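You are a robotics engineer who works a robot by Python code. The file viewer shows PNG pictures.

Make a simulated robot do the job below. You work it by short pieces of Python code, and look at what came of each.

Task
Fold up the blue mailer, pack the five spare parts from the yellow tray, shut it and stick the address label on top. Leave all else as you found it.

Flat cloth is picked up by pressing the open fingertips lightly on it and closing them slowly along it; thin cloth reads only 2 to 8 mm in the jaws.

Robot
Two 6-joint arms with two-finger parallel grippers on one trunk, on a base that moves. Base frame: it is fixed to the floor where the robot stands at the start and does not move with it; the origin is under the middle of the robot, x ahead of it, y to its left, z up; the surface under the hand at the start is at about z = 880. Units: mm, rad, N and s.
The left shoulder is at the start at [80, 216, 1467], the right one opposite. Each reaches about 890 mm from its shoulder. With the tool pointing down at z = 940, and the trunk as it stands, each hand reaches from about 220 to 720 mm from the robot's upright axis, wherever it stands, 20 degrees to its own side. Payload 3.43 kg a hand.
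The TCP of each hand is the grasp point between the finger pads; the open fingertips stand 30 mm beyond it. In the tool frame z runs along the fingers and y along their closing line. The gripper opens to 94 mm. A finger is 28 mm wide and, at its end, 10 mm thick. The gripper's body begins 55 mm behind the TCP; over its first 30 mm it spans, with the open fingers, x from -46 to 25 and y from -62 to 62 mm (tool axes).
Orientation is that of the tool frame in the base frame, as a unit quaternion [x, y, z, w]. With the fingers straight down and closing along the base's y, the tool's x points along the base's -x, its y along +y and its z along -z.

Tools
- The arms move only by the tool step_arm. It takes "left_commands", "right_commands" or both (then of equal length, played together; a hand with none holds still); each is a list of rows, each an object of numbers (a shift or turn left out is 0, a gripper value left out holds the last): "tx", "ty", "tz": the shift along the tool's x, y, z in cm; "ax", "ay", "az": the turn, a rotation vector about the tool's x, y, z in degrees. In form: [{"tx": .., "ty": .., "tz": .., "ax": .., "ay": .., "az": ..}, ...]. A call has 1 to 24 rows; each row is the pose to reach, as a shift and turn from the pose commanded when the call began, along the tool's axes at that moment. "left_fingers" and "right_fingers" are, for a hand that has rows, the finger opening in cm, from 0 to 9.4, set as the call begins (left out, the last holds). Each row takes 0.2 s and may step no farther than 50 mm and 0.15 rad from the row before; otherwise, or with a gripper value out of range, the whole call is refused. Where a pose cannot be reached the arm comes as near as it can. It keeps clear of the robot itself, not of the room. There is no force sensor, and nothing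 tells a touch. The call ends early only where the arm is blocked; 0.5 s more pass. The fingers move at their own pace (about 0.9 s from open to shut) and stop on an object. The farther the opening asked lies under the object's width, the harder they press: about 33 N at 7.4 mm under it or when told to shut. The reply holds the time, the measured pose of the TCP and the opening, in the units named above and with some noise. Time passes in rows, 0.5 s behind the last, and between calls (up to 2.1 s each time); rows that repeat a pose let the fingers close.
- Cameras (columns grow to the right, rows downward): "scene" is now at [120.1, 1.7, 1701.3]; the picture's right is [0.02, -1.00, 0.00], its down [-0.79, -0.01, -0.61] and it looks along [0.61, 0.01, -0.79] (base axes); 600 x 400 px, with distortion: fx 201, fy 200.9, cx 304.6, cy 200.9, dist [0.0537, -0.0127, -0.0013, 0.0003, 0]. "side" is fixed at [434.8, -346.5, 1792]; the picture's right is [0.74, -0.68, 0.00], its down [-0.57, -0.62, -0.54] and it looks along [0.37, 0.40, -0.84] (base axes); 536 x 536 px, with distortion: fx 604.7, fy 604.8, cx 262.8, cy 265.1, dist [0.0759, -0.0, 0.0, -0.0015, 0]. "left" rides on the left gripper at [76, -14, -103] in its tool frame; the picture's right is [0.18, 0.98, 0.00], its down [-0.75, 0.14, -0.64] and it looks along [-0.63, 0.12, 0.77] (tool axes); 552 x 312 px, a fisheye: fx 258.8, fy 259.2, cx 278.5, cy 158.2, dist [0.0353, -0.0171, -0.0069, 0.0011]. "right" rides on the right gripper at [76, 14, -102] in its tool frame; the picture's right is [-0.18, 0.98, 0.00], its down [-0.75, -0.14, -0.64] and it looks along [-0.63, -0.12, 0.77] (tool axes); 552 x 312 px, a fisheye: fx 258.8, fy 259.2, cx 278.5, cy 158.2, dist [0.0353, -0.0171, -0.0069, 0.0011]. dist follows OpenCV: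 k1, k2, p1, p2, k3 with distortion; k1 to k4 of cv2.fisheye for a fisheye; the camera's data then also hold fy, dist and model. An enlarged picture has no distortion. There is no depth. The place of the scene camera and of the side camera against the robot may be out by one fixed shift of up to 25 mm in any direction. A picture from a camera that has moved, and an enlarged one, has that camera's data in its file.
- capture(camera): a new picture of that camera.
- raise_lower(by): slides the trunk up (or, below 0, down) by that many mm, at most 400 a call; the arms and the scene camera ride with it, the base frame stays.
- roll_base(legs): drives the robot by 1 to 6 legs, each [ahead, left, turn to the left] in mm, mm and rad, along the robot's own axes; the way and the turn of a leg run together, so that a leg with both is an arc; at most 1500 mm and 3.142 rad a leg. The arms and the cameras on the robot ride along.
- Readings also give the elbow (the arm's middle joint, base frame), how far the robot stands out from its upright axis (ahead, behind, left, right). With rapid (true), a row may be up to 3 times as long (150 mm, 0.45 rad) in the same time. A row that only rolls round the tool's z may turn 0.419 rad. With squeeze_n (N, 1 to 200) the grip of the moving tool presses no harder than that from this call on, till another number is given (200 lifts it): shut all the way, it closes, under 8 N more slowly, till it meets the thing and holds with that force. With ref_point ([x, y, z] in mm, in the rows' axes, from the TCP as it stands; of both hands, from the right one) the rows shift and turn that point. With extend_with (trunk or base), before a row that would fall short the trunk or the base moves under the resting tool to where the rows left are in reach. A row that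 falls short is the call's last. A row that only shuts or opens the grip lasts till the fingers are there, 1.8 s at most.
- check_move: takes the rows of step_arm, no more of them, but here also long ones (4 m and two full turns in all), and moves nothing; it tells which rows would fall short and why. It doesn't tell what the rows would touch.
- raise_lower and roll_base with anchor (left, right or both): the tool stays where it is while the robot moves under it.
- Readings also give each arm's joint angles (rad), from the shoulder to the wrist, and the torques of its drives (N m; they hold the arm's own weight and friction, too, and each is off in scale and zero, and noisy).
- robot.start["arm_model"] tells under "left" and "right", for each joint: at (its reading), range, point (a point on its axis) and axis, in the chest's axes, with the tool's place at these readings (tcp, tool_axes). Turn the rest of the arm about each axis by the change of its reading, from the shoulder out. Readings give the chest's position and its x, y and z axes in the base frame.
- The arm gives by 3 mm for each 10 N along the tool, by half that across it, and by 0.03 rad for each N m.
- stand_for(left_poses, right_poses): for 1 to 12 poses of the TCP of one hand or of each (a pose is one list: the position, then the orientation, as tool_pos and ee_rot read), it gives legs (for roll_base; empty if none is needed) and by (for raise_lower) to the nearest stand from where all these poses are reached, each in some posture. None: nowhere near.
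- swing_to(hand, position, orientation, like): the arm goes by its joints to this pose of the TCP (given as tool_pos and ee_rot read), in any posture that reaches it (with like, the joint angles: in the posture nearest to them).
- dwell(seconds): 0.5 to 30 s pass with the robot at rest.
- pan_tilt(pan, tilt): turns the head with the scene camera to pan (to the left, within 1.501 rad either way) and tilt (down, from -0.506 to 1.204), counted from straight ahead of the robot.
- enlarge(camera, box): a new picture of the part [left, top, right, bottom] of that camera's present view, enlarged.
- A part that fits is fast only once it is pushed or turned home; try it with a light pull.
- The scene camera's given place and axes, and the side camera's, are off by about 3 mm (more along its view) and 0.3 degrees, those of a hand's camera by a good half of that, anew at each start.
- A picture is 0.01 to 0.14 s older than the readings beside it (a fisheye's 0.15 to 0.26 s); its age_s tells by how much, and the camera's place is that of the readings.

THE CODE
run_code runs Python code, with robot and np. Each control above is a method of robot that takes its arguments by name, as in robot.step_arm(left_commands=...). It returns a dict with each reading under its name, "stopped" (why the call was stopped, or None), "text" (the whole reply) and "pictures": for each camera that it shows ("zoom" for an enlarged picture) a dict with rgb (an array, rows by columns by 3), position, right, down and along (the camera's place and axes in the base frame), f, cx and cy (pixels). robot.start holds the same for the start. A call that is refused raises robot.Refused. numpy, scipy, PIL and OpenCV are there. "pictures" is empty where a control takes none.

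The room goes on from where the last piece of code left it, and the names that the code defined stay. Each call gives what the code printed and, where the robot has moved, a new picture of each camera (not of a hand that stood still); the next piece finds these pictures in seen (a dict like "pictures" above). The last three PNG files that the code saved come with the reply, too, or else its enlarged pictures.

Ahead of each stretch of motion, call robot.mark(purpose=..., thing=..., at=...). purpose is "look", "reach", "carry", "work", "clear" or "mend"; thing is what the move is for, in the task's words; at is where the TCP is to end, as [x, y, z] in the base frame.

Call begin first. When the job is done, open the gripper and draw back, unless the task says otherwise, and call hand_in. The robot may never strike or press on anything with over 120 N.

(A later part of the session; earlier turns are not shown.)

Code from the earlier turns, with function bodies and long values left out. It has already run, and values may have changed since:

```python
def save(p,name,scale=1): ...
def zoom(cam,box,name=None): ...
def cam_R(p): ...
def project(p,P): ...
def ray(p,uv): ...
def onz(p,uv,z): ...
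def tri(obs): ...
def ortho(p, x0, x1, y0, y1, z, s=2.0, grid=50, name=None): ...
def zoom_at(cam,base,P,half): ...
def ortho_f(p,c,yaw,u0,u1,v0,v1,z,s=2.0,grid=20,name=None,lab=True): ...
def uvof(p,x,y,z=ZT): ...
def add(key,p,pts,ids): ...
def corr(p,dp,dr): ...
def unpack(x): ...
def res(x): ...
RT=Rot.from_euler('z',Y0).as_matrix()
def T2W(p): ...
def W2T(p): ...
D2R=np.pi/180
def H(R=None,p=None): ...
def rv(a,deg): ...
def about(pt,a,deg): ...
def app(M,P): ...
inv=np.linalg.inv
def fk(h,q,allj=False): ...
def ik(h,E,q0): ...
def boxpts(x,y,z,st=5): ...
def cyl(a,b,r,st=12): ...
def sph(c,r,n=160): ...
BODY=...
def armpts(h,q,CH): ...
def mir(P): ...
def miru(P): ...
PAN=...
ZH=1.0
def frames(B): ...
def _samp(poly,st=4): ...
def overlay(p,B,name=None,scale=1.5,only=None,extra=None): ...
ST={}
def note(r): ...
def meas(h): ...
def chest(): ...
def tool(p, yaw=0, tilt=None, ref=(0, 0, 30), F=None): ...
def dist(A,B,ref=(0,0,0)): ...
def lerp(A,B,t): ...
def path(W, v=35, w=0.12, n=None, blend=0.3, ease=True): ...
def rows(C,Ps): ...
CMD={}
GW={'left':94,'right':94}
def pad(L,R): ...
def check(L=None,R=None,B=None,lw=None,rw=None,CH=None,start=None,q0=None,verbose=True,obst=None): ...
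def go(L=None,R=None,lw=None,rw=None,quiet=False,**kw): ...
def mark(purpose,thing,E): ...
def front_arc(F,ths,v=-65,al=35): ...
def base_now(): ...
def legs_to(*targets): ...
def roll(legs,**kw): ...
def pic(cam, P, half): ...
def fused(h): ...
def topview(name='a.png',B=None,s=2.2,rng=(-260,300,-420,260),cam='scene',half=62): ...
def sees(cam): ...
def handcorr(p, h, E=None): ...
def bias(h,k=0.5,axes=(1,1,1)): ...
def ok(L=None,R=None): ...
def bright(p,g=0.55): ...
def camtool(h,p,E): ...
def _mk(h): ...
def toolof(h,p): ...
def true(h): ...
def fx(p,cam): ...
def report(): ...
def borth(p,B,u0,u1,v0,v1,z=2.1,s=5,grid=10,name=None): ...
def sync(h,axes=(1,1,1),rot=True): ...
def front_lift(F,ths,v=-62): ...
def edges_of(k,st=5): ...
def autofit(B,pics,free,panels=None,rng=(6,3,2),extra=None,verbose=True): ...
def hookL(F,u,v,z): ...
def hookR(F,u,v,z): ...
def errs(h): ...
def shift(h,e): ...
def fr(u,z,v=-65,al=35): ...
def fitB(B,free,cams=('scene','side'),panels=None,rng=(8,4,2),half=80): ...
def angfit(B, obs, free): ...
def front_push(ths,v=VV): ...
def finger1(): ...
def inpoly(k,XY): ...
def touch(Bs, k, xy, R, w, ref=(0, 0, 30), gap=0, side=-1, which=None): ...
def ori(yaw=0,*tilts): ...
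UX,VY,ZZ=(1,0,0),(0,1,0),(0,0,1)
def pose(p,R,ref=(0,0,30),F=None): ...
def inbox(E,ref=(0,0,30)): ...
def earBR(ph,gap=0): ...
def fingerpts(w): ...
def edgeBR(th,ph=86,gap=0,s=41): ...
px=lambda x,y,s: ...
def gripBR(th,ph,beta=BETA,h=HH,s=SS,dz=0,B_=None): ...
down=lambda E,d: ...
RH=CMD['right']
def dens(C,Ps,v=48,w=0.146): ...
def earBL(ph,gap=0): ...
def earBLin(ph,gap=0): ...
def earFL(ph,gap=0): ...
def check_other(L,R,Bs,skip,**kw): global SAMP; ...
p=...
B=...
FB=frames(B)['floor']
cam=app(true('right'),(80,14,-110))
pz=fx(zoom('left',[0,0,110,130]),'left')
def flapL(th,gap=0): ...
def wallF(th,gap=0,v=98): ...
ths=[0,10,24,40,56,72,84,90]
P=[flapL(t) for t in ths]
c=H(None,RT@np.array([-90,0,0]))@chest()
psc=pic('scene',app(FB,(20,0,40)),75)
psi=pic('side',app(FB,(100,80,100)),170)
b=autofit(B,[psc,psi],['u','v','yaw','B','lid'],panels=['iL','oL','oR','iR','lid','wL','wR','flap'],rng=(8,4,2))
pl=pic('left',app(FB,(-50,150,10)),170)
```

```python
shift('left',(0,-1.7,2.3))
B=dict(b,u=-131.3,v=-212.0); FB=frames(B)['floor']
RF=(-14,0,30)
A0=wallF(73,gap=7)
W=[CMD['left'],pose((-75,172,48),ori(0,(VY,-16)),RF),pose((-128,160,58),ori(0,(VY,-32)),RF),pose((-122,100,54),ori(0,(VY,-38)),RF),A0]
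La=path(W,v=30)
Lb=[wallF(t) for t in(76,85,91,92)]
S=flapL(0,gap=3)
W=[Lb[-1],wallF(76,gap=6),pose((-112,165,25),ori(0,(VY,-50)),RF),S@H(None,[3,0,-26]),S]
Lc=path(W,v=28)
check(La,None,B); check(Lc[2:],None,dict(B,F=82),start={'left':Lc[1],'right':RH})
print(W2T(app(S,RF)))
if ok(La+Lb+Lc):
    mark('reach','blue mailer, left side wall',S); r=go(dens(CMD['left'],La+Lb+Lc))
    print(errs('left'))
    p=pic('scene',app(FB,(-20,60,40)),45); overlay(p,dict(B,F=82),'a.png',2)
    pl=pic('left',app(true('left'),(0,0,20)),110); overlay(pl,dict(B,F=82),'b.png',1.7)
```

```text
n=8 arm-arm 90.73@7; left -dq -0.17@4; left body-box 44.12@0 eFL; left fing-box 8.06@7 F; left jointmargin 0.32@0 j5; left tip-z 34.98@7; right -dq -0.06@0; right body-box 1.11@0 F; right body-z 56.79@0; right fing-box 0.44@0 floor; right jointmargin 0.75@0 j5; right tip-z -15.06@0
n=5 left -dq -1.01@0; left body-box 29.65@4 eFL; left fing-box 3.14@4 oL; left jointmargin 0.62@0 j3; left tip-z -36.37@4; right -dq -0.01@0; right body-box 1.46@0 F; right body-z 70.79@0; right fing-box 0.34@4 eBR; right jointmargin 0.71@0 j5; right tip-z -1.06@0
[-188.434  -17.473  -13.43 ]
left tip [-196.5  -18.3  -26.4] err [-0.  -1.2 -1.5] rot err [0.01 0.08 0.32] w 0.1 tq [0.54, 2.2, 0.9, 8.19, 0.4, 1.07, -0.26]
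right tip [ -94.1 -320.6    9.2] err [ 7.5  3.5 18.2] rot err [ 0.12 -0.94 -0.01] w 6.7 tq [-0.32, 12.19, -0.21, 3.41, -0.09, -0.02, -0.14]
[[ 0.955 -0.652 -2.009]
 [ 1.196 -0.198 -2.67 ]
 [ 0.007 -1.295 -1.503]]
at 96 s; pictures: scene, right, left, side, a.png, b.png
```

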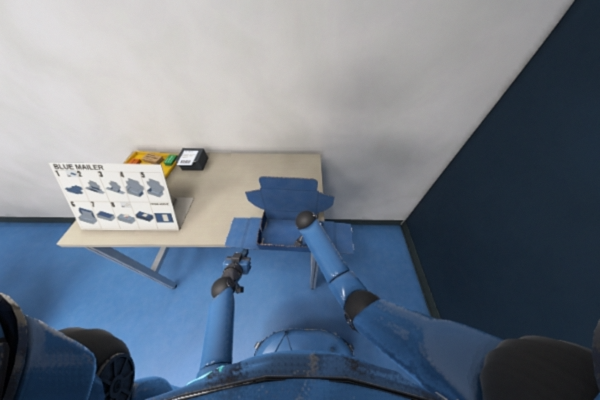

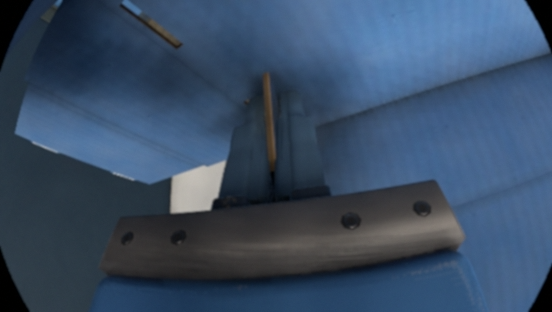

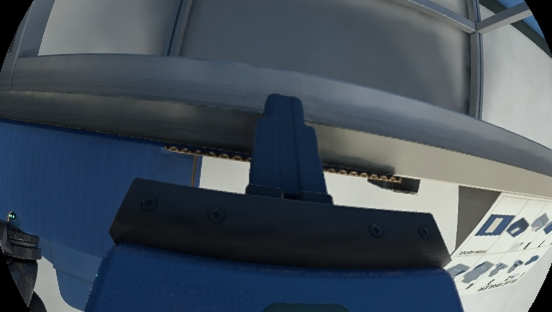

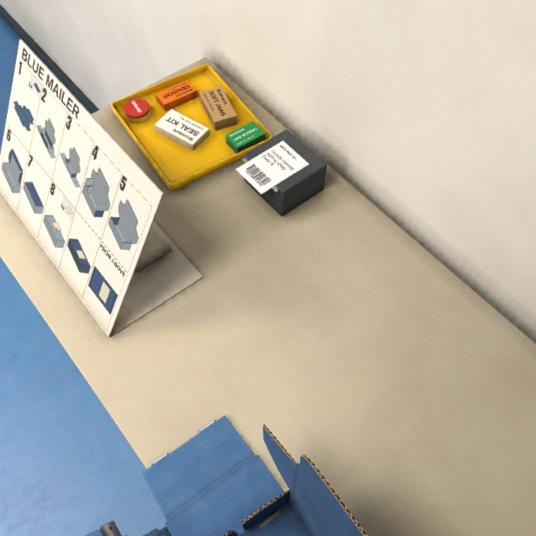

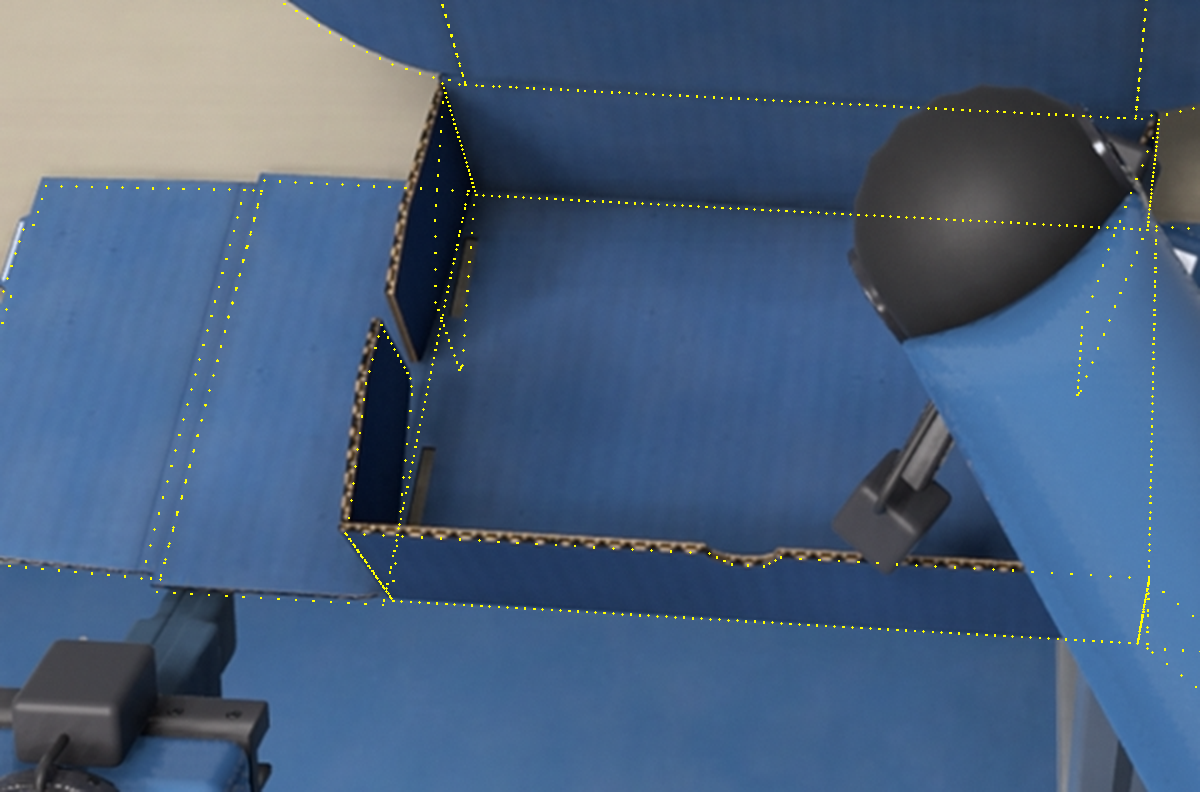

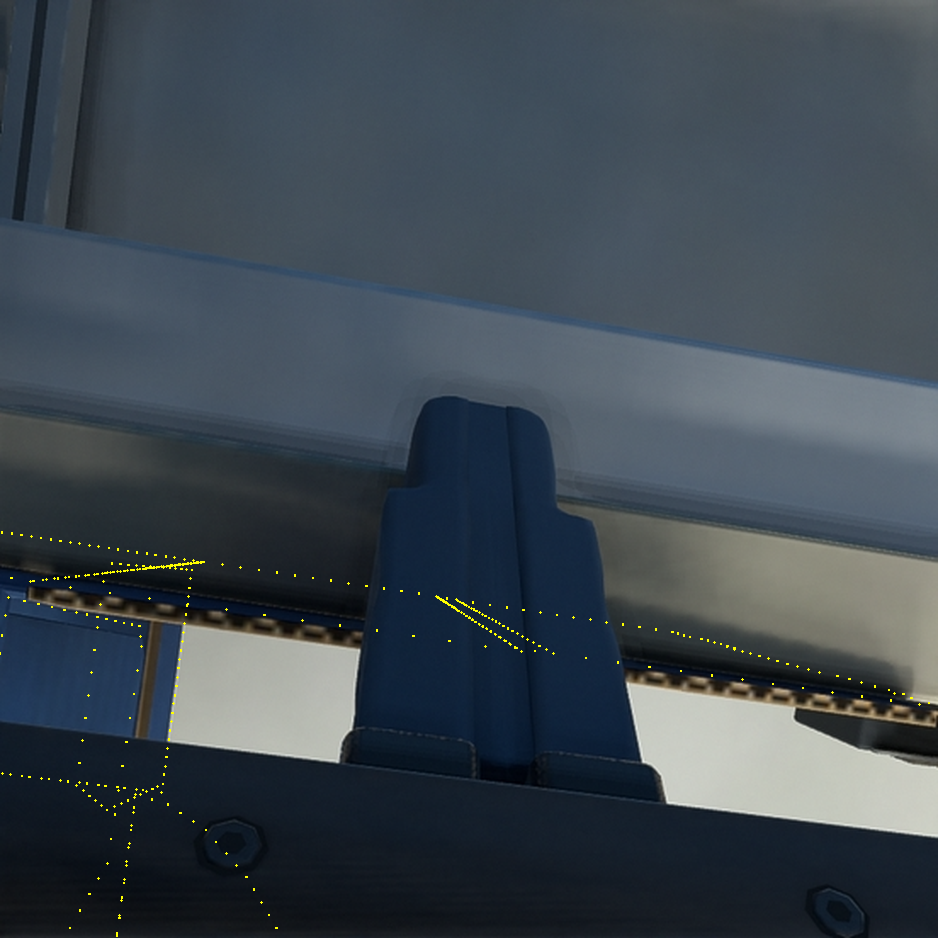

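```python
CMD['right']=down(lerp(true('right'),fused('right'),0.6),2.5); RH=CMD['right']
mark('work','blue mailer, left side wall',RH)
r=go(None,[down(RH,4),down(RH,9)])
psc=pic('scene',app(FB,(20,0,40)),75); psi=pic('side',app(FB,(100,80,100)),170)
b=autofit(B,[psc,psi],['u','v','yaw','B','lid'],panels=['iL','oL','oR','iR','lid','wL','wR','flap'],rng=(8,4,2))
p=pic('scene',app(FB,(-20,60,40)),45); overlay(p,dict(b,F=82,eBL=84),'a.png',2); print(errs('left'))
```

```text
left tip [-196.6  -17.7  -25.4] err [-0.2 -0.6 -0.5] rot err [-0.05 -0.17  0.38] w 0.1 tq [-0.16, 2.92, 0.21, 7.85, 0.36, 1.13, -0.26]
right tip [ -95.3 -320.6    8.3] err [-1.5  0.1 11.4] rot err [-0.03 -0.23  0.03] w 6.7 tq [-2.42, 5.04, -0.32, -1.78, 1.59, -0.25, -0.07]
{'u': (-128.86, 0.2), 'v': (-210.94, 0.2), 'yaw': (-2.71, 0.1), 'B': (91.85, 0.2), 'lid': (-0.11, 0.3)} n 245 med 0.28
[[-0.618 -1.07  -0.209]
 [-0.8   -1.254 -0.392]
 [-0.247 -0.781 -0.553]]
at 96 s; pictures: scene, side, a.png
```

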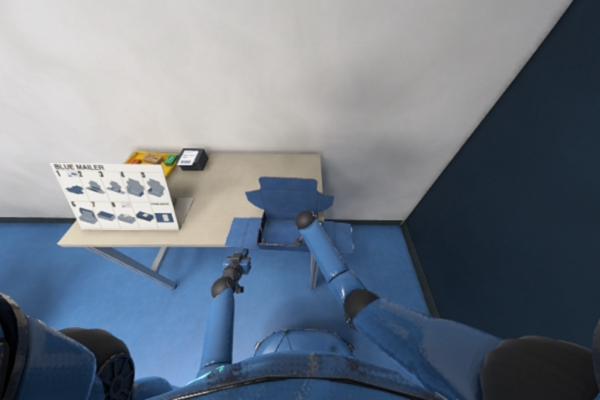

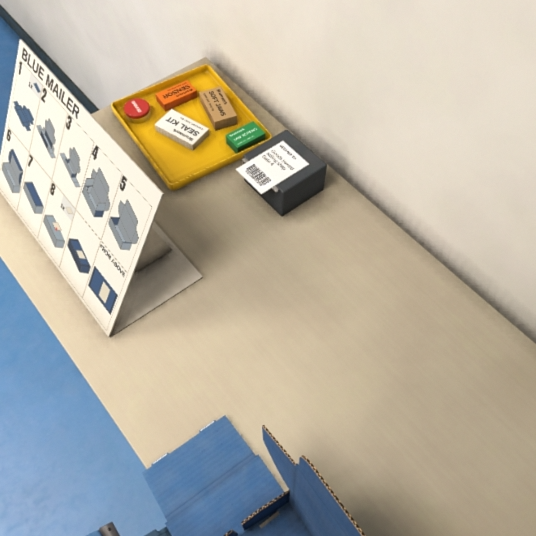

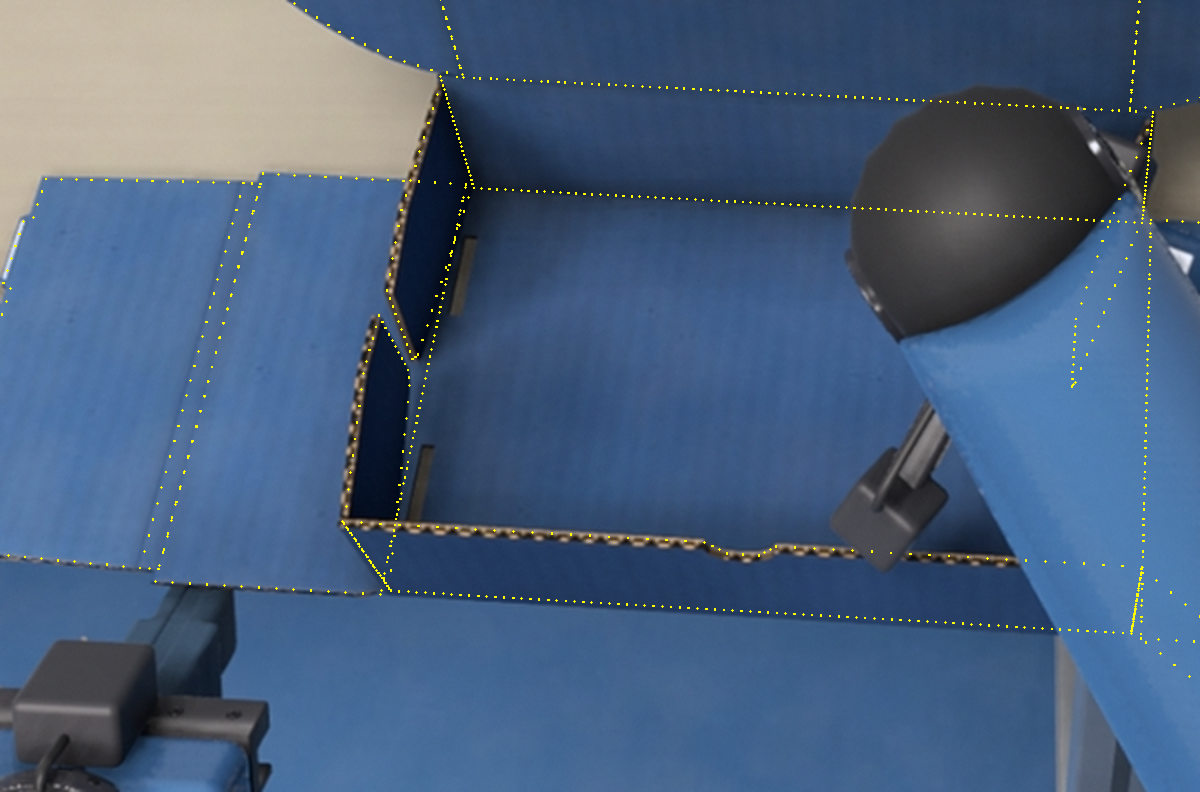

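```python
import inspect
B=dict(b,F=82,eBL=84); FB=frames(B)['floor']
print(B)
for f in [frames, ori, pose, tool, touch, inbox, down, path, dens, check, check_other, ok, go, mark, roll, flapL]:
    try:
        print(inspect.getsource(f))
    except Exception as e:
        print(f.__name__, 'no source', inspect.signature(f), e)
print(PAN)
```

```text
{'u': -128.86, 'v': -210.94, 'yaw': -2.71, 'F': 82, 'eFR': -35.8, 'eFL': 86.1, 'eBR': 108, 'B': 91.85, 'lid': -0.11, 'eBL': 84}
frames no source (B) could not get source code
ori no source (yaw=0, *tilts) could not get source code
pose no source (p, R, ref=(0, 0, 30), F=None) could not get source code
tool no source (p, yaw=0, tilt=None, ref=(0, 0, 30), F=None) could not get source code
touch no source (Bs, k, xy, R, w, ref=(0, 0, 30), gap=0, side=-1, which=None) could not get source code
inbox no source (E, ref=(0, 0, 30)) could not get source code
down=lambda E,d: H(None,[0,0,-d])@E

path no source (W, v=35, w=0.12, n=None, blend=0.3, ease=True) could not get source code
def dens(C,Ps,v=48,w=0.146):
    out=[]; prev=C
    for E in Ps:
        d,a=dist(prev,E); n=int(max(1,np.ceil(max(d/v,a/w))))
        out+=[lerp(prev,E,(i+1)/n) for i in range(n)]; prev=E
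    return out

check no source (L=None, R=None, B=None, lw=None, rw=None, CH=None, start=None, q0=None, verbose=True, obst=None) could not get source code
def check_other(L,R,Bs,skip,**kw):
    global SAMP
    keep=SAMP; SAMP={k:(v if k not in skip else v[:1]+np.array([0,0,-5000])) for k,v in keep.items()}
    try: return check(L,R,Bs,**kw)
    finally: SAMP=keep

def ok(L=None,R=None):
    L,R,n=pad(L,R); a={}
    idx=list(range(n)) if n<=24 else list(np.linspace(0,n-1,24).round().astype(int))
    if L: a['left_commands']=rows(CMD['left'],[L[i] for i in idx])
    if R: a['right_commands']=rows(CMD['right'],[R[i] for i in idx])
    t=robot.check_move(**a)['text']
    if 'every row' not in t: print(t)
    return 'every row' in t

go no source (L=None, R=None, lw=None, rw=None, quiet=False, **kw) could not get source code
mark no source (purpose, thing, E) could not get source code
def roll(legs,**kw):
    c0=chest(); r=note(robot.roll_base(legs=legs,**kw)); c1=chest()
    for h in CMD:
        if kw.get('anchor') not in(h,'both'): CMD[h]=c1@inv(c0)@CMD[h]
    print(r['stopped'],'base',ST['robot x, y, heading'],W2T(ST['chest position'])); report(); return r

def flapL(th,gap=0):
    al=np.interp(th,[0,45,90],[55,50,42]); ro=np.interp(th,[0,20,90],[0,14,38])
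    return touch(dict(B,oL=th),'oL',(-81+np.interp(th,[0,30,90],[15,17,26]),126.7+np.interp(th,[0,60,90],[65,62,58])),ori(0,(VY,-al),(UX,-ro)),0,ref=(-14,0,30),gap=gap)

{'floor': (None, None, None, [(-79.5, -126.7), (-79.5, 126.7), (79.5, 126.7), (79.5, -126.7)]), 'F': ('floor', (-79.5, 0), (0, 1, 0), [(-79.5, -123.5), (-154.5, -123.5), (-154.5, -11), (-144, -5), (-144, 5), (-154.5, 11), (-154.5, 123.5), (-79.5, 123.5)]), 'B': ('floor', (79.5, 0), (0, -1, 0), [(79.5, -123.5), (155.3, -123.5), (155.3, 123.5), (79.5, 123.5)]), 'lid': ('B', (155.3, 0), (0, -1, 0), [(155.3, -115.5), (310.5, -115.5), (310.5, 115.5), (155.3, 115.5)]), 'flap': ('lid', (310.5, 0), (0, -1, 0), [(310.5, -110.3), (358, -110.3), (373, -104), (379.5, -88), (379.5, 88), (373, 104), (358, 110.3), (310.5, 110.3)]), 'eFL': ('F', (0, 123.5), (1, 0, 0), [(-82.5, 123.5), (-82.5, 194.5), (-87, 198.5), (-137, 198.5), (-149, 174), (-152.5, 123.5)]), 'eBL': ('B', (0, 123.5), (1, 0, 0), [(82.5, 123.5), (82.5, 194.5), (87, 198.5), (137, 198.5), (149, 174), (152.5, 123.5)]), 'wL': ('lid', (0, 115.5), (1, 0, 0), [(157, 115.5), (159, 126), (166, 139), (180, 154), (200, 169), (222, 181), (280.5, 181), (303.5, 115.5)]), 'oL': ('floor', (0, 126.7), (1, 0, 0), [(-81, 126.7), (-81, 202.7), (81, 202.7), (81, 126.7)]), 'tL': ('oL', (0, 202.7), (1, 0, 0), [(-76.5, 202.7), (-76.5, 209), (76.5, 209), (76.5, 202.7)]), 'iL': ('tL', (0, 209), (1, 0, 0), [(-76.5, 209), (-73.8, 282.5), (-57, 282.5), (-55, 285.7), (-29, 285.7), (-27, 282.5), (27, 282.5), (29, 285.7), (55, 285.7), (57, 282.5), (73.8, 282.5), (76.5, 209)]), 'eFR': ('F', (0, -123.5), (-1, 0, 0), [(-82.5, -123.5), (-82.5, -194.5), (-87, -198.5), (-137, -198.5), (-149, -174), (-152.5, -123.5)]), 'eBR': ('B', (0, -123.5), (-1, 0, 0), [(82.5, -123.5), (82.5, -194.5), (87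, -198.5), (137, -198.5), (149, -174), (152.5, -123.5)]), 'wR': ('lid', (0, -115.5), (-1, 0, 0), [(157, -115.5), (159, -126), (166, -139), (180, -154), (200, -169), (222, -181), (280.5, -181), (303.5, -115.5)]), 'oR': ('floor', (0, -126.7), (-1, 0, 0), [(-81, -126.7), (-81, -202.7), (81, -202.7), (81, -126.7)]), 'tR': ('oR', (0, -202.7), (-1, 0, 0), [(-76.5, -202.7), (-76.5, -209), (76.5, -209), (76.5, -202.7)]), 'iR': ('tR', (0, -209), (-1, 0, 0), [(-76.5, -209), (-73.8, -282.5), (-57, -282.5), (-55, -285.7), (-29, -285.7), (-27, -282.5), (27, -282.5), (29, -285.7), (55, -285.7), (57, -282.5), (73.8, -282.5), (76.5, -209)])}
at 96 s; pictures: none, as the robot has not moved
```

```python
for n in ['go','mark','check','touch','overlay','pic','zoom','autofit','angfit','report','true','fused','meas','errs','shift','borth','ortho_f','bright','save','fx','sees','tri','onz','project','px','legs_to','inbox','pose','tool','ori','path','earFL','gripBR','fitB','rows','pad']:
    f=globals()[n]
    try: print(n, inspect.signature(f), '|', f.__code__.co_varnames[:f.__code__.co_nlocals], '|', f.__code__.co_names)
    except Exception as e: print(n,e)
report()
print(GW, ST.keys())
```

```text
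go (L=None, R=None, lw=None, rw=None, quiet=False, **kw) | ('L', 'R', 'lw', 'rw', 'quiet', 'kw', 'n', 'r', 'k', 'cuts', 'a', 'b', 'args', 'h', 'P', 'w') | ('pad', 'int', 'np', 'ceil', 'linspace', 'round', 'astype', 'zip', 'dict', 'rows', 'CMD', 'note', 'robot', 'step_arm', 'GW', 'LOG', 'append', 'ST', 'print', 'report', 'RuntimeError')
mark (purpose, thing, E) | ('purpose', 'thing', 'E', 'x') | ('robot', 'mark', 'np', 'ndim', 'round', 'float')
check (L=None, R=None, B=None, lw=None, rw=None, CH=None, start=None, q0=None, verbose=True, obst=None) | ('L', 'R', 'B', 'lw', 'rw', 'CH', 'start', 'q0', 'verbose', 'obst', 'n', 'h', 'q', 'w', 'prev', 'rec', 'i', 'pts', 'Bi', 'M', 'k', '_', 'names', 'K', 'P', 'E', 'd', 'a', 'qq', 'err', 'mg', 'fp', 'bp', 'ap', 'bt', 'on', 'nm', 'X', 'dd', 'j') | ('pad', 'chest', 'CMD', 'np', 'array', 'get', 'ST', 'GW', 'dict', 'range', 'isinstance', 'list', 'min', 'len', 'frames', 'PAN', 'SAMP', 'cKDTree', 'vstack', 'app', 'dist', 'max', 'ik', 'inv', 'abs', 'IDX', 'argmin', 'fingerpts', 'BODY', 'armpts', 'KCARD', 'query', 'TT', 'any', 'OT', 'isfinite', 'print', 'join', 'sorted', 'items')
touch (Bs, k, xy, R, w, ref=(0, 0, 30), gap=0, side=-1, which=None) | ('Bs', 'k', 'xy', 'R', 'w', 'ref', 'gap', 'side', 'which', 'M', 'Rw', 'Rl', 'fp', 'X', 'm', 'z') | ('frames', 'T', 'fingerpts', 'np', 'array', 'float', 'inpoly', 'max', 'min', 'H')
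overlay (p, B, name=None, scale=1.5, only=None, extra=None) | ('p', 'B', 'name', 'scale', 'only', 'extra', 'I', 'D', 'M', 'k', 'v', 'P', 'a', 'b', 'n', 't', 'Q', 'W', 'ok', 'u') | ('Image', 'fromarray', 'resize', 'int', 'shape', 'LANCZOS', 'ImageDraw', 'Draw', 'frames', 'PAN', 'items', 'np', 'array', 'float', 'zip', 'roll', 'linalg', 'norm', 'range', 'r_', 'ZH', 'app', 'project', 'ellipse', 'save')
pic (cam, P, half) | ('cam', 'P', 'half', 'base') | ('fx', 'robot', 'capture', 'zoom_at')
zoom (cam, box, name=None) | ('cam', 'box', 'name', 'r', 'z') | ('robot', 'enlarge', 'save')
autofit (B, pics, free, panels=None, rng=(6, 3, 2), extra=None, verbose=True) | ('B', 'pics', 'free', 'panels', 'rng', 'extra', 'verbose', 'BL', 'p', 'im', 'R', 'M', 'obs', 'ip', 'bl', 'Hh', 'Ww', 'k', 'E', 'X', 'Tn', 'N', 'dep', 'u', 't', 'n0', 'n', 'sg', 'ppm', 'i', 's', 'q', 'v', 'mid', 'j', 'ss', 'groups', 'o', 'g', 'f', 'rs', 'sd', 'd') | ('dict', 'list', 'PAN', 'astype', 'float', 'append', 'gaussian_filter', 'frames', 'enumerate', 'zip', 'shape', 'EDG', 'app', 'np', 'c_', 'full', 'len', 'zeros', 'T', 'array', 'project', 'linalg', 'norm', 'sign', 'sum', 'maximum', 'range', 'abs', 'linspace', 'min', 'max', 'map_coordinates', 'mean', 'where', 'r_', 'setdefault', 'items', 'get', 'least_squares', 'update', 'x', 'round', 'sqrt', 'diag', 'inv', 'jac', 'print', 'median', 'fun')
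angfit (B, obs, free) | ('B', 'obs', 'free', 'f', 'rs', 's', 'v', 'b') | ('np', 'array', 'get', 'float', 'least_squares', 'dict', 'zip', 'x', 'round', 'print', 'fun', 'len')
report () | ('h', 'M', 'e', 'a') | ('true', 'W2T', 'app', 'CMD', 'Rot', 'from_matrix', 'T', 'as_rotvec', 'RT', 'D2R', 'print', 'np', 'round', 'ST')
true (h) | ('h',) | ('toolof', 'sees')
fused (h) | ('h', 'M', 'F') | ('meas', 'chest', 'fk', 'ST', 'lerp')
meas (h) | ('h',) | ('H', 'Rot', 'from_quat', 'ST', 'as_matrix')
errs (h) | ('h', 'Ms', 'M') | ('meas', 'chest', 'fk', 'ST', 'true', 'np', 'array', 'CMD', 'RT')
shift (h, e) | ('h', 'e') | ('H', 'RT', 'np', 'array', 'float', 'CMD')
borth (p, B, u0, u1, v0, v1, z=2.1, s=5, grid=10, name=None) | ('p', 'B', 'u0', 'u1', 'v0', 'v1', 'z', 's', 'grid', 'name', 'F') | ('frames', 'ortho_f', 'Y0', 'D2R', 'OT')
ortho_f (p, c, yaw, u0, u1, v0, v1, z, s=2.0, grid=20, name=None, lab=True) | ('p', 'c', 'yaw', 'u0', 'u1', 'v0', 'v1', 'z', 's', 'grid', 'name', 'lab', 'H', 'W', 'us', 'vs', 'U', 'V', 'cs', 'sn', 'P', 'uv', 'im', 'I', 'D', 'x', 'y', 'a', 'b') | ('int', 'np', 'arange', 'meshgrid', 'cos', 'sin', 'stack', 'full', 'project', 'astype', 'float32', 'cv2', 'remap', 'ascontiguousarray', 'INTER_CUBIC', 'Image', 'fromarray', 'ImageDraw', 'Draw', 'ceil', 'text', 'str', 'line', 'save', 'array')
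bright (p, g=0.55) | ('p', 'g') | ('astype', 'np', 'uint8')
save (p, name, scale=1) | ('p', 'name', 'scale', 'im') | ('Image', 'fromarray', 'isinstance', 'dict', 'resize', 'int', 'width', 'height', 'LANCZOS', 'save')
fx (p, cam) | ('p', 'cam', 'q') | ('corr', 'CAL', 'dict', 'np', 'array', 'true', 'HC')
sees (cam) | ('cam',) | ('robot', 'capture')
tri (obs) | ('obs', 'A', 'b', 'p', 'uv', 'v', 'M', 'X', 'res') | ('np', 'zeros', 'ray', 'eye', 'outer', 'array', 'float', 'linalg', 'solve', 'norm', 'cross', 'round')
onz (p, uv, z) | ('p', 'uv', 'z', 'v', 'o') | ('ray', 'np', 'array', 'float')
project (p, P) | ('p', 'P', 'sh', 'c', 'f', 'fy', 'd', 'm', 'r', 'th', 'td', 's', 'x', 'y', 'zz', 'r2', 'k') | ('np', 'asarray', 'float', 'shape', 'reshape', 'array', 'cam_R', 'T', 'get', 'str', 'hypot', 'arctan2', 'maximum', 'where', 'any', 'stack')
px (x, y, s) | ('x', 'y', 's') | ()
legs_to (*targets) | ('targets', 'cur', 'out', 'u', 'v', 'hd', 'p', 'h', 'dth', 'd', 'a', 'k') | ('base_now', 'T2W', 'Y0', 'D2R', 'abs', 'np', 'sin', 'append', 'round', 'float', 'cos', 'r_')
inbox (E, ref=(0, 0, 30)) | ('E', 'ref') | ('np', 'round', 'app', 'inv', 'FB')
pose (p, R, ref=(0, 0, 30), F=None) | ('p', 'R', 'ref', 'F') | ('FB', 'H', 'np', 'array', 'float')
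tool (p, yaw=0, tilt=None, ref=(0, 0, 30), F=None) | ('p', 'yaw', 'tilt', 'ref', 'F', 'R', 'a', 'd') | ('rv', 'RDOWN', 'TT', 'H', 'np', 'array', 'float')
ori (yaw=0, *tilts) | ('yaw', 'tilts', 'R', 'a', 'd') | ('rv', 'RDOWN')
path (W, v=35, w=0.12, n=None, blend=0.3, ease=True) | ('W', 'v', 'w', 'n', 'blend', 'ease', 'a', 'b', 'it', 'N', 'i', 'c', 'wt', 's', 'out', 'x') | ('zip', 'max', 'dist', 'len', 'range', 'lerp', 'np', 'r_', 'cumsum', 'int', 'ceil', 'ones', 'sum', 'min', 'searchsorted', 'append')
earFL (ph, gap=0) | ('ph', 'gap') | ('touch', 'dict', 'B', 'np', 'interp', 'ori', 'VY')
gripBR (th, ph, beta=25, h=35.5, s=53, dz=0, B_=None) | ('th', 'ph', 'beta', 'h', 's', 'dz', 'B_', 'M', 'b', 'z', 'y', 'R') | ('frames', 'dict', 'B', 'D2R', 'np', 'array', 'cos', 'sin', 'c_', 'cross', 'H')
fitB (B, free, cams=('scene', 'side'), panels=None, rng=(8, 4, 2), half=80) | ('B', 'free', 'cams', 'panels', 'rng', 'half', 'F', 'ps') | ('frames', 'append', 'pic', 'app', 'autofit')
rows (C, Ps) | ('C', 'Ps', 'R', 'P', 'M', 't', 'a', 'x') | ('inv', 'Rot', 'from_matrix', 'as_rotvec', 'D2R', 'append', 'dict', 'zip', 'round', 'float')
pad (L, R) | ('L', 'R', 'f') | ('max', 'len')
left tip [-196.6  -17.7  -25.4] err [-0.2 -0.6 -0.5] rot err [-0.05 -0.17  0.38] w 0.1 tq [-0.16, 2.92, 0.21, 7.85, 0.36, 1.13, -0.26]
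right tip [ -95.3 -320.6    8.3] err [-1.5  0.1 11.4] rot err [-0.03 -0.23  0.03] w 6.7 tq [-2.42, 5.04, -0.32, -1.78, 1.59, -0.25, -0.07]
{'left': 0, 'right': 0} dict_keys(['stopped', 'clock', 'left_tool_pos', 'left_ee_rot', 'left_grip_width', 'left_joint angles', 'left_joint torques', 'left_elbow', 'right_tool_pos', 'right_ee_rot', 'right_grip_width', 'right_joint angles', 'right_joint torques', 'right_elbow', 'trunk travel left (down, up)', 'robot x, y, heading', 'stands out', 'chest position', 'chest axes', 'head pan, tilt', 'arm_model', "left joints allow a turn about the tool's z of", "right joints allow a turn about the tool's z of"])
at 96 s; pictures: none, as the robot has not moved
```

```python
c=app(FB,np.array([0,20,40.]))
ps=pic('scene',c,70); overlay(ps,B,'s1.png',1.5)
pd_=pic('side',c,200); overlay(pd_,B,'s2.png',1.5)
pl=fx(sees('left'),'left'); overlay(pl,B,'s3.png',2)
print(ps['rgb'].shape,pd_['rgb'].shape)
```

```text
(396, 600, 3) (536, 536, 3)
at 96 s; pictures: s1.png, s2.png, s3.png
```

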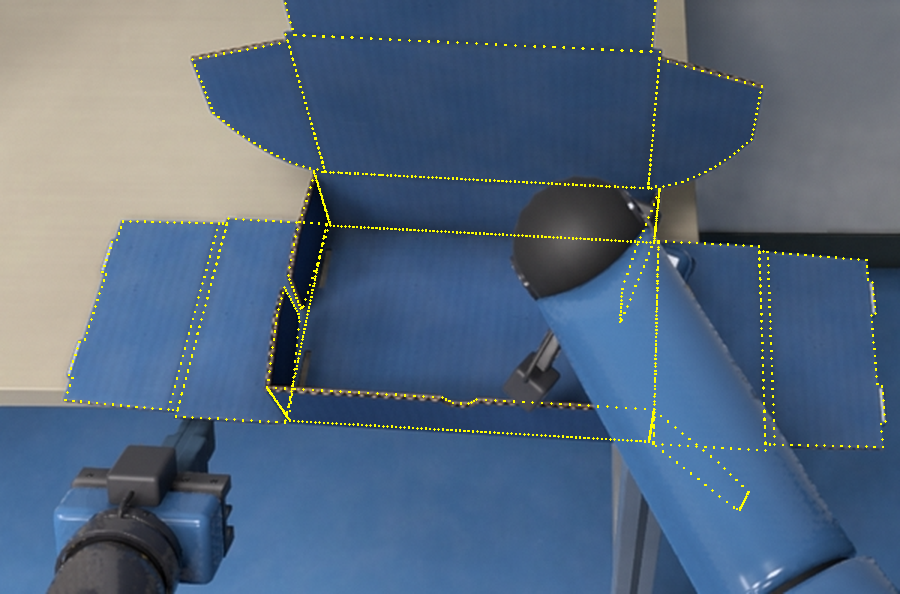

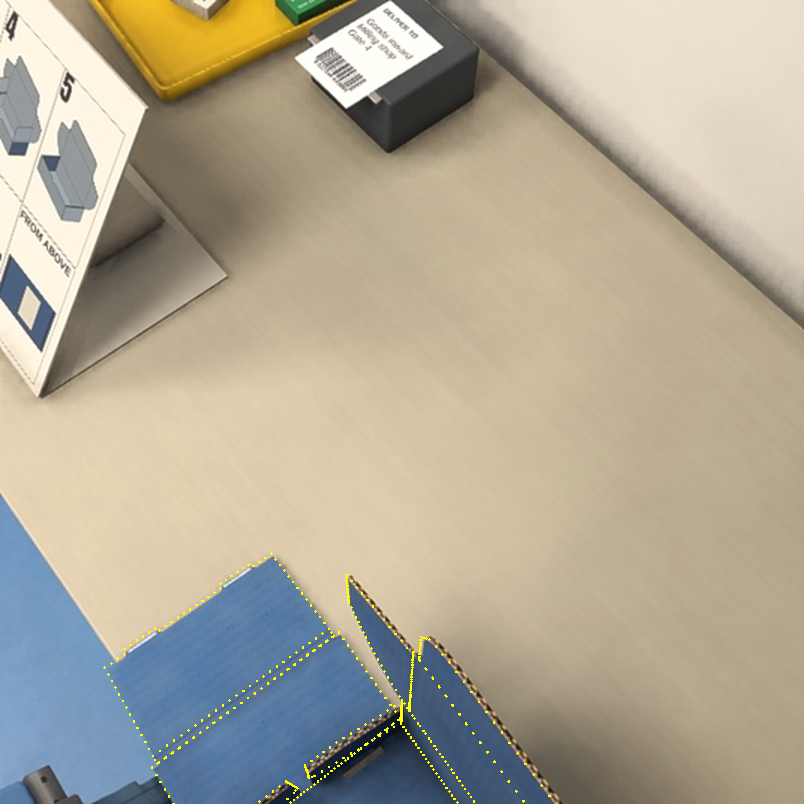

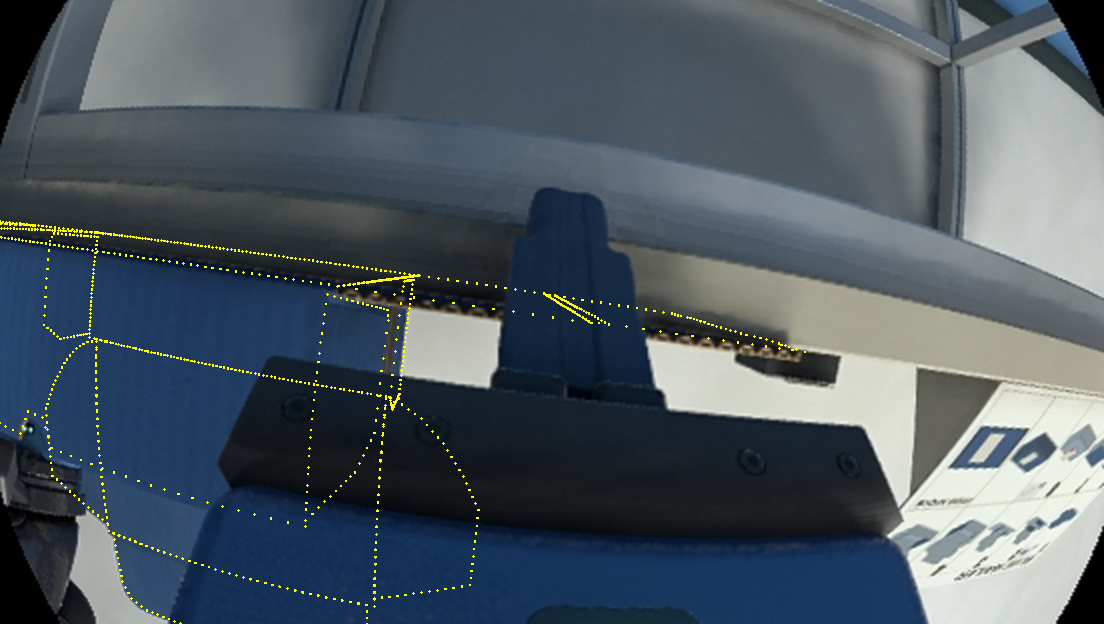

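```python
M=frames(B)
c=app(M['wL'],np.array([250,160,1.]))
p1=pic('side',c,45); overlay(p1,B,'s1.png',1.8,only=['wL','lid','B','eBL'])
c=app(M['iL'],np.array([70,240,1.]))
p2=pic('side',c,45); overlay(p2,B,'s2.png',1.8,only=['iL','tL','oL'])
pr=fx(sees('right'),'right'); overlay(bright(pr) if False else pr,B,'s3.png',2)
print(ZH, np.round(app(inv(FB)@M['wL'],np.array([[222,181,0.],[222,181,2.],[280,181,2],[159,126,2]])),2))
print(np.round(app(inv(FB)@M['B'],np.array([[79.5,0,0.],[79.5,0,2.],[155,0,0],[155,0,2]])),2))
```

```text
1.0 [[ 76.03 181.   143.46]
 [ 74.03 181.   143.4 ]
 [ 72.27 181.   201.37]
 [ 75.94 126.    80.43]]
[[80.5   0.    1.03]
 [78.5   0.    0.97]
 [78.06  0.   76.49]
 [76.06  0.   76.43]]
at 96 s; pictures: s1.png, s2.png, s3.png
```

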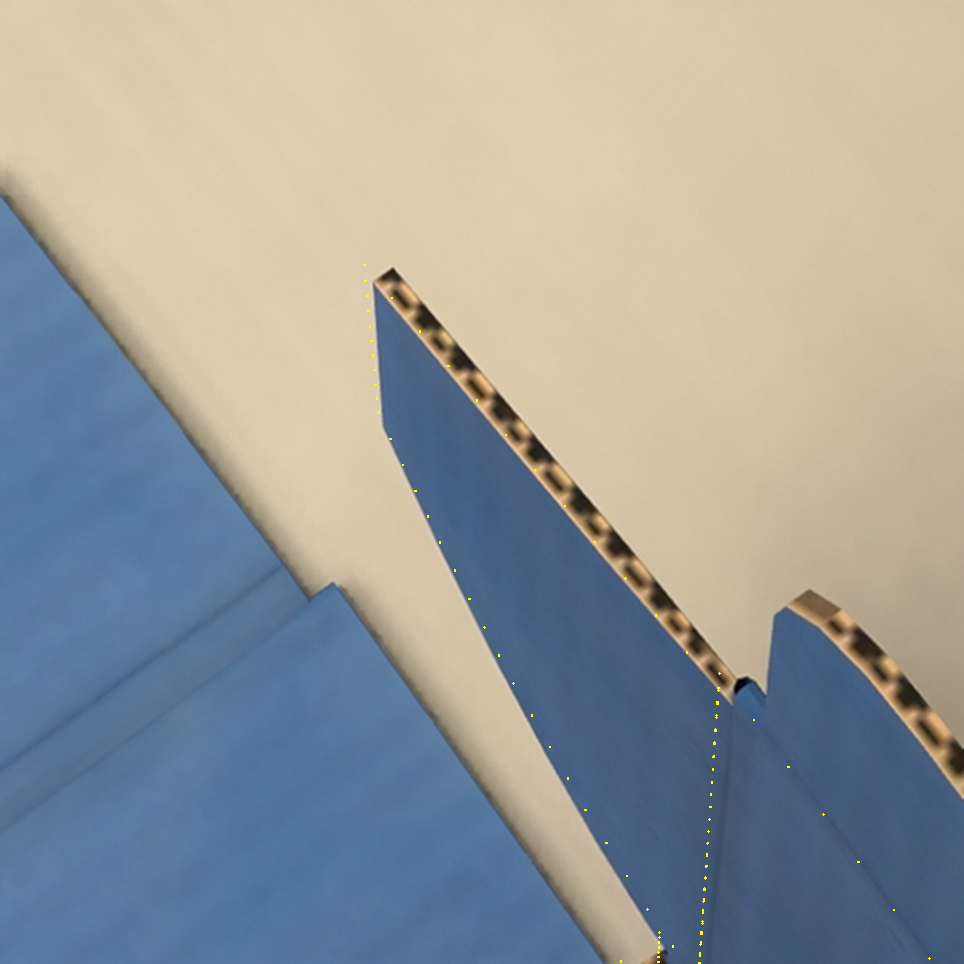

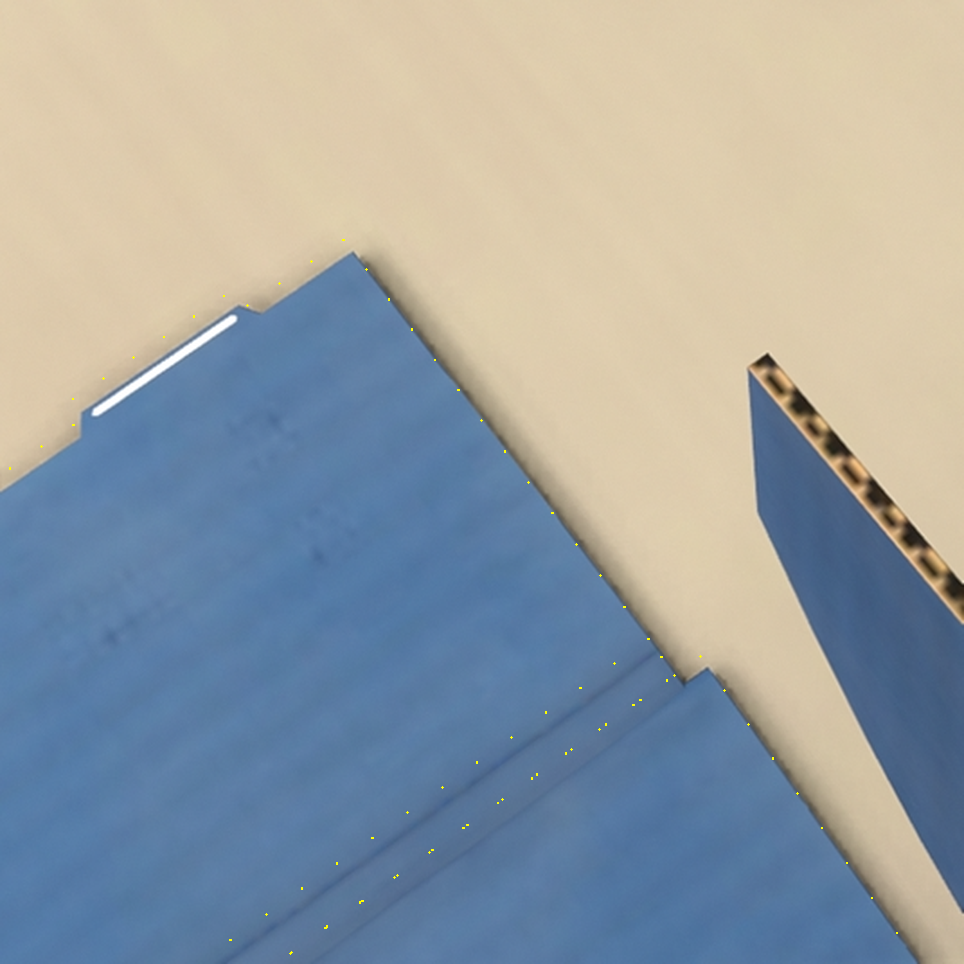

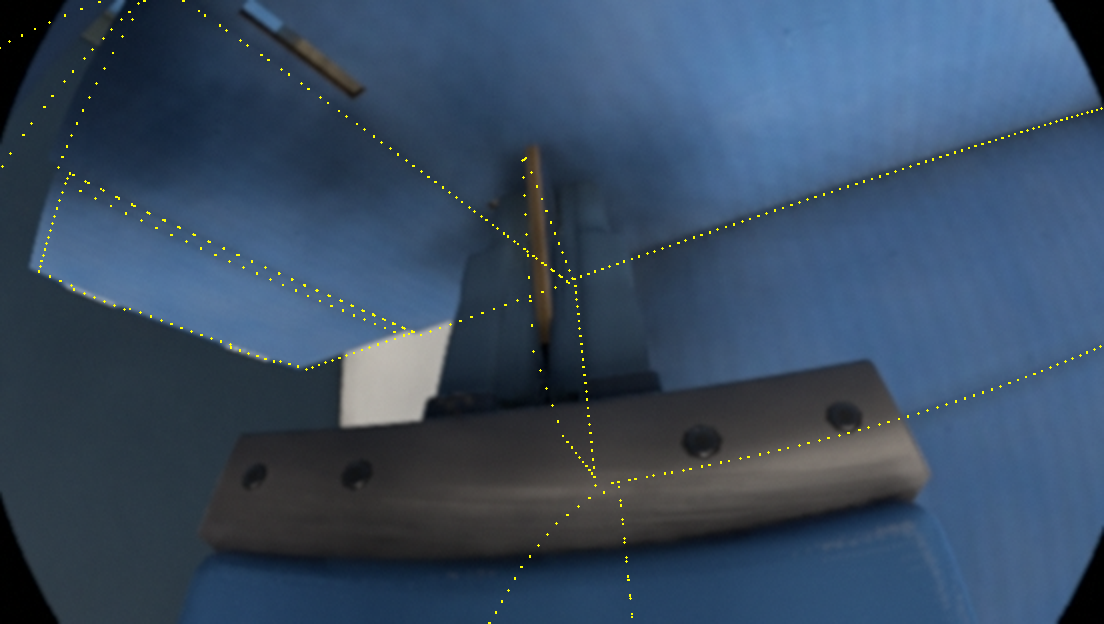

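```python
fp=fingerpts(70); print(type(fp), np.shape(fp))
fp=np.array(fp)
for z in np.unique(np.round(fp[:,2])):
    s=fp[(np.round(fp[:,2])==z)&(fp[:,1]>0)]
    print(z, s[:,1].min().round(1), s[:,1].max().round(1), s[:,0].min().round(1), s[:,0].max().round(1))
print(np.round(ori(0),2)); print(np.round(ori(0,(UX,-38)),2))
print(BODY.min(0),BODY.max(0))
for th in [0,10,24,40,56,72,84,90]:
    E=flapL(th); print(th, inbox(E,RF), inbox(E), np.round(W2T(app(E,np.array(RF,float))),1))
print(inbox(CMD['left'],RF))
```

```text
<class 'numpy.ndarray'> (2430, 3)
-54.0 32.6 55.0 -18.9 18.9
-52.0 32.6 54.8 -18.8 18.8
-50.0 32.6 54.8 -18.7 18.7
-48.0 32.6 54.6 -18.5 18.5
-46.0 32.6 54.6 -18.4 18.4
-44.0 32.6 54.4 -18.3 18.3
-42.0 32.6 54.4 -18.1 18.1
-40.0 32.6 54.2 -18.0 18.0
-38.0 32.6 54.2 -17.9 17.9
-36.0 32.6 54.0 -17.7 17.7
-34.0 32.6 54.0 -17.6 17.6
-32.0 32.6 53.8 -17.5 17.5
-30.0 32.6 53.8 -17.3 17.3
-28.0 32.6 53.6 -17.2 17.2
-26.0 32.6 53.6 -17.1 17.1
-24.0 32.6 53.4 -16.8 16.8
-22.0 32.6 53.4 -16.4 16.4
-20.0 32.6 53.2 -16.0 16.0
-18.0 32.6 53.2 -15.5 15.5
-16.0 32.6 53.0 -15.1 15.1
-14.0 32.6 53.0 -14.7 14.7
-12.0 32.6 52.9 -14.3 14.3
-10.0 32.6 52.8 -14.3 14.3
-8.0 32.6 52.7 -14.3 14.3
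-6.0 32.6 52.7 -14.3 14.3
-4.0 32.6 52.6 -14.2 14.2
-2.0 32.6 52.5 -14.2 14.2
0.0 32.6 52.4 -14.2 14.2
2.0 32.6 52.3 -14.2 14.2
4.0 32.6 52.3 -14.2 14.2
6.0 32.6 52.2 -14.2 14.2
8.0 32.6 52.1 -14.2 14.2
10.0 32.6 52.0 -14.1 14.1
12.0 32.6 48.7 -14.1 14.1
14.0 32.6 46.9 -14.1 14.1
16.0 35.1 46.8 -14.1 14.1
18.0 35.3 46.7 -14.1 14.1
20.0 35.5 46.5 -14.1 14.1
22.0 35.7 46.4 -14.1 14.1
24.0 36.0 46.3 -14.0 14.0
26.0 36.2 45.8 -14.0 14.0
28.0 36.4 44.8 -14.0 14.0
30.0 36.6 42.0 -14.0 14.0
[[-1.  0.  0.]
 [ 0.  1.  0.]
 [ 0.  0. -1.]]
[[-1.    0.    0.  ]
 [ 0.    0.79 -0.62]
 [ 0.   -0.62 -0.79]]
Traceback (most recent call last):
  File "code77", line 8, in <module>
    print(BODY.min(0),BODY.max(0))
          ^^^^^^^^
AttributeError: 'dict' object has no attribute 'min'
at 96 s; pictures: none, as the robot has not moved
```

```python
def fpts(E,w,Fr=None):
    return app(inv(FB if Fr is None else Fr)@E,np.array(fingerpts(w)))
def rollstate(E,w,s=1):
    # box-frame analysis: returns fold angle phi forced by inner finger, contact radius, outer finger gap & height
    fp=np.array(fingerpts(w)); X=app(inv(FB)@E,fp); X[:,1]*=s
    a=X[fp[:,1]>0]; b_=X[fp[:,1]<0]
    inn,out=(a,b_) if a[:,1].mean()<b_[:,1].mean() else (b_,a)
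    best=None
    for ph in np.arange(0,181,0.5):
        h=ph/2*D2R; c=np.array([126.7-6.3*np.sin(h),77+6.3*np.cos(h)])
        t=np.array([-np.sin(ph*D2R),np.cos(ph*D2R)]); n=np.array([t[1],-t[0]])
        P=inn[:,1:]-c; r=P@t; d=P@n-1
        m=(r>0)&(r<73.5)
        if m.any() and d[m].min()>=0 and (best is None):
            k=np.argmin(np.where(m,d,1e9)); best=(ph,round(r[k],1),round(inn[k,0],1)); break
    m=out[:,2]<77
    og=None
    if m.any():
        k=np.argmin(np.where(m,out[:,1],1e9)); og=(round(out[k,1]-127.7,1),round(out[k,2],1))
    return best,og
def rollO(lam,al,zo,w,u=0,g=0,s=1):
    R=ori(0,(VY,-al),(UX,-s*lam)); E=pose([u,s*130,zo],R,ref=(0,s*(w/2+1.6),30))
    fp=np.array(fingerpts(w)); X=app(inv(FB)@E,fp); X[:,1]*=s
    out=X[(s*fp[:,1]>0)&(X[:,2]<77)]
    dv=127.7+g-out[:,1].min()
    return pose([u,s*(130+dv),zo],R,ref=(0,s*(w/2+1.6),30))
for lam,zo in [(42,64),(40,60),(34,58),(27,55),(20,50),(13,45),(6,38),(3,32)]:
    E=rollO(lam,16,zo,68); print(lam,zo,rollstate(E,68),inbox(E))
for th in [0,10,24,40,56,72,84,90]:
    E=flapL(th); print(th, inbox(E,RF), inbox(E), np.round(W2T(app(E,np.array(RF,float))),1))
print(inbox(CMD['left'],RF))
```

```text
42 64 ((np.float64(63.0), np.float64(55.3), np.float64(-13.5)), (np.float64(0.0), np.float64(61.1))) [  0.  103.8  87.8]
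40 60 ((np.float64(69.0), np.float64(54.0), np.float64(-13.5)), (np.float64(0.0), np.float64(57.0))) [  0.  102.9  82.9]
34 58 ((np.float64(78.0), np.float64(55.5), np.float64(-13.5)), (np.float64(-0.0), np.float64(54.8))) [  0.  100.3  77.9]
27 55 ((np.float64(89.0), np.float64(58.1), np.float64(-13.5)), (np.float64(-0.0), np.float64(51.6))) [ 0.  97.7 71.2]
20 50 ((np.float64(101.0), np.float64(61.9), np.float64(-13.5)), (np.float64(0.0), np.float64(46.4))) [ 0.  95.6 62.2]
13 45 ((np.float64(111.5), np.float64(66.9), np.float64(-13.5)), (np.float64(0.0), np.float64(57.1))) [ 0.  94.3 53. ]
6 38 ((np.float64(123.0), np.float64(72.8), np.float64(-13.5)), (np.float64(-0.0), np.float64(49.8))) [ 0.  95.1 41.7]
3 32 ((np.float64(125.5), np.float64(73.2), np.float64(-12.5)), (np.float64(0.0), np.float64(43.7))) [ 0.  95.5 33.9]
0 [-66.  191.7 -10.4] [-74.  191.7 -21.9] [-185.7  -16.3  -10.4]
10 [-65.3 192.6  -1.4] [-73.6 191.2 -12.6] [-185.   -15.4   -1.4]
24 [-64.4 192.2  10.8] [-73.  189.2   0.1] [-184.1  -15.9   10.8]
40 [-62.5 188.4  25.5] [-71.4 184.6  15.4] [-182.4  -19.8   25.5]
56 [-60.1 176.9  42.2] [-69.5 172.2  32.9] [-180.5  -31.4   42.2]
72 [-57.7 159.3  53.9] [-67.6 154.   45.5] [-179.   -49.1   53.9]
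84 [-55.9 149.4  57.7] [-66.1 143.8  50. ] [-177.6  -59.1   57.7]
90 [-55.  144.2  59. ] [-65.4 138.4  51.6] [-177.   -64.3   59. ]
[-68.7 190.4 -13.4]
at 96 s; pictures: none, as the robot has not moved
```

```python
def fmt(x): return None if x is None else tuple(round(float(a),1) for a in x)
for w in (50,56):
  for lam,zo,g in [(42,70,0),(38,64,0),(32,60,0),(25,56,0),(18,50,0),(11,44,0),(5,38,1),(2,32,6),(0,26,14),(0,24,w/2-6.5)]:
    E=rollO(lam,16,zo,w,g=g); a,o=rollstate(E,w); print(w,lam,zo,g,fmt(a),fmt(o),inbox(E))
```

```text
50 42 70 0 (61.5, 40.7, -13.5) (0.0, 67.1) [  0.  110.5  87.8]
50 38 64 0 (74.5, 38.9, -13.5) (0.0, 61.0) [  0.  109.1  80.4]
50 32 60 0 (87.0, 39.9, -13.5) (0.0, 56.7) [  0.  107.2  74.1]
50 25 56 0 (100.0, 42.8, -13.5) (0.0, 52.5) [ -0.  105.2  67.2]
50 18 50 0 (113.0, 47.7, -13.5) (0.0, 46.3) [  0.  103.6  58.2]
50 11 44 0 (125.0, 53.5, -13.5) (0.0, 56.0) [  0.  103.3  49.1]
50 5 38 1 (135.0, 58.8, -13.5) (1.0, 49.8) [  0.  105.2  40.3]
50 2 32 6 (144.5, 61.1, -13.5) (6.0, 43.6) [  0.  110.7  32.9]
50 0 26 14 (154.5, 62.8, -13.5) (14.0, 45.3) [  0.  119.1  26. ]
50 0 24 18.5 (159.0, 62.6, -13.5) (18.5, 43.3) [  0.  123.6  24. ]
56 42 70 0 (60.0, 46.7, -13.5) (0.0, 67.1) [  0.  108.3  89.8]
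56 38 64 0 (71.5, 44.7, -13.5) (-0.0, 61.0) [  0.  106.8  82.2]
56 32 60 0 (83.5, 45.4, -13.5) (-0.0, 56.7) [  0.  104.6  75.7]
56 25 56 0 (96.0, 48.1, -13.5) (-0.0, 52.5) [ -0.  102.5  68.5]
56 18 50 0 (109.0, 52.7, -13.5) (-0.0, 46.3) [  0.  100.7  59.1]
56 11 44 0 (120.5, 58.2, -13.5) (-0.0, 56.0) [ -0.  100.4  49.6]
56 5 38 1 (131.0, 63.1, -13.5) (1.0, 49.8) [  0.  102.2  40.6]
56 2 32 6 (140.0, 65.0, -13.5) (6.0, 43.6) [  0.  107.7  33. ]
56 0 26 14 (150.0, 66.0, -13.5) (14.0, 45.3) [  0.  116.1  26. ]
56 0 24 21.5 (156.5, 63.9, -13.5) (21.5, 43.3) [  0.  123.6  24. ]
at 96 s; pictures: none, as the robot has not moved
```

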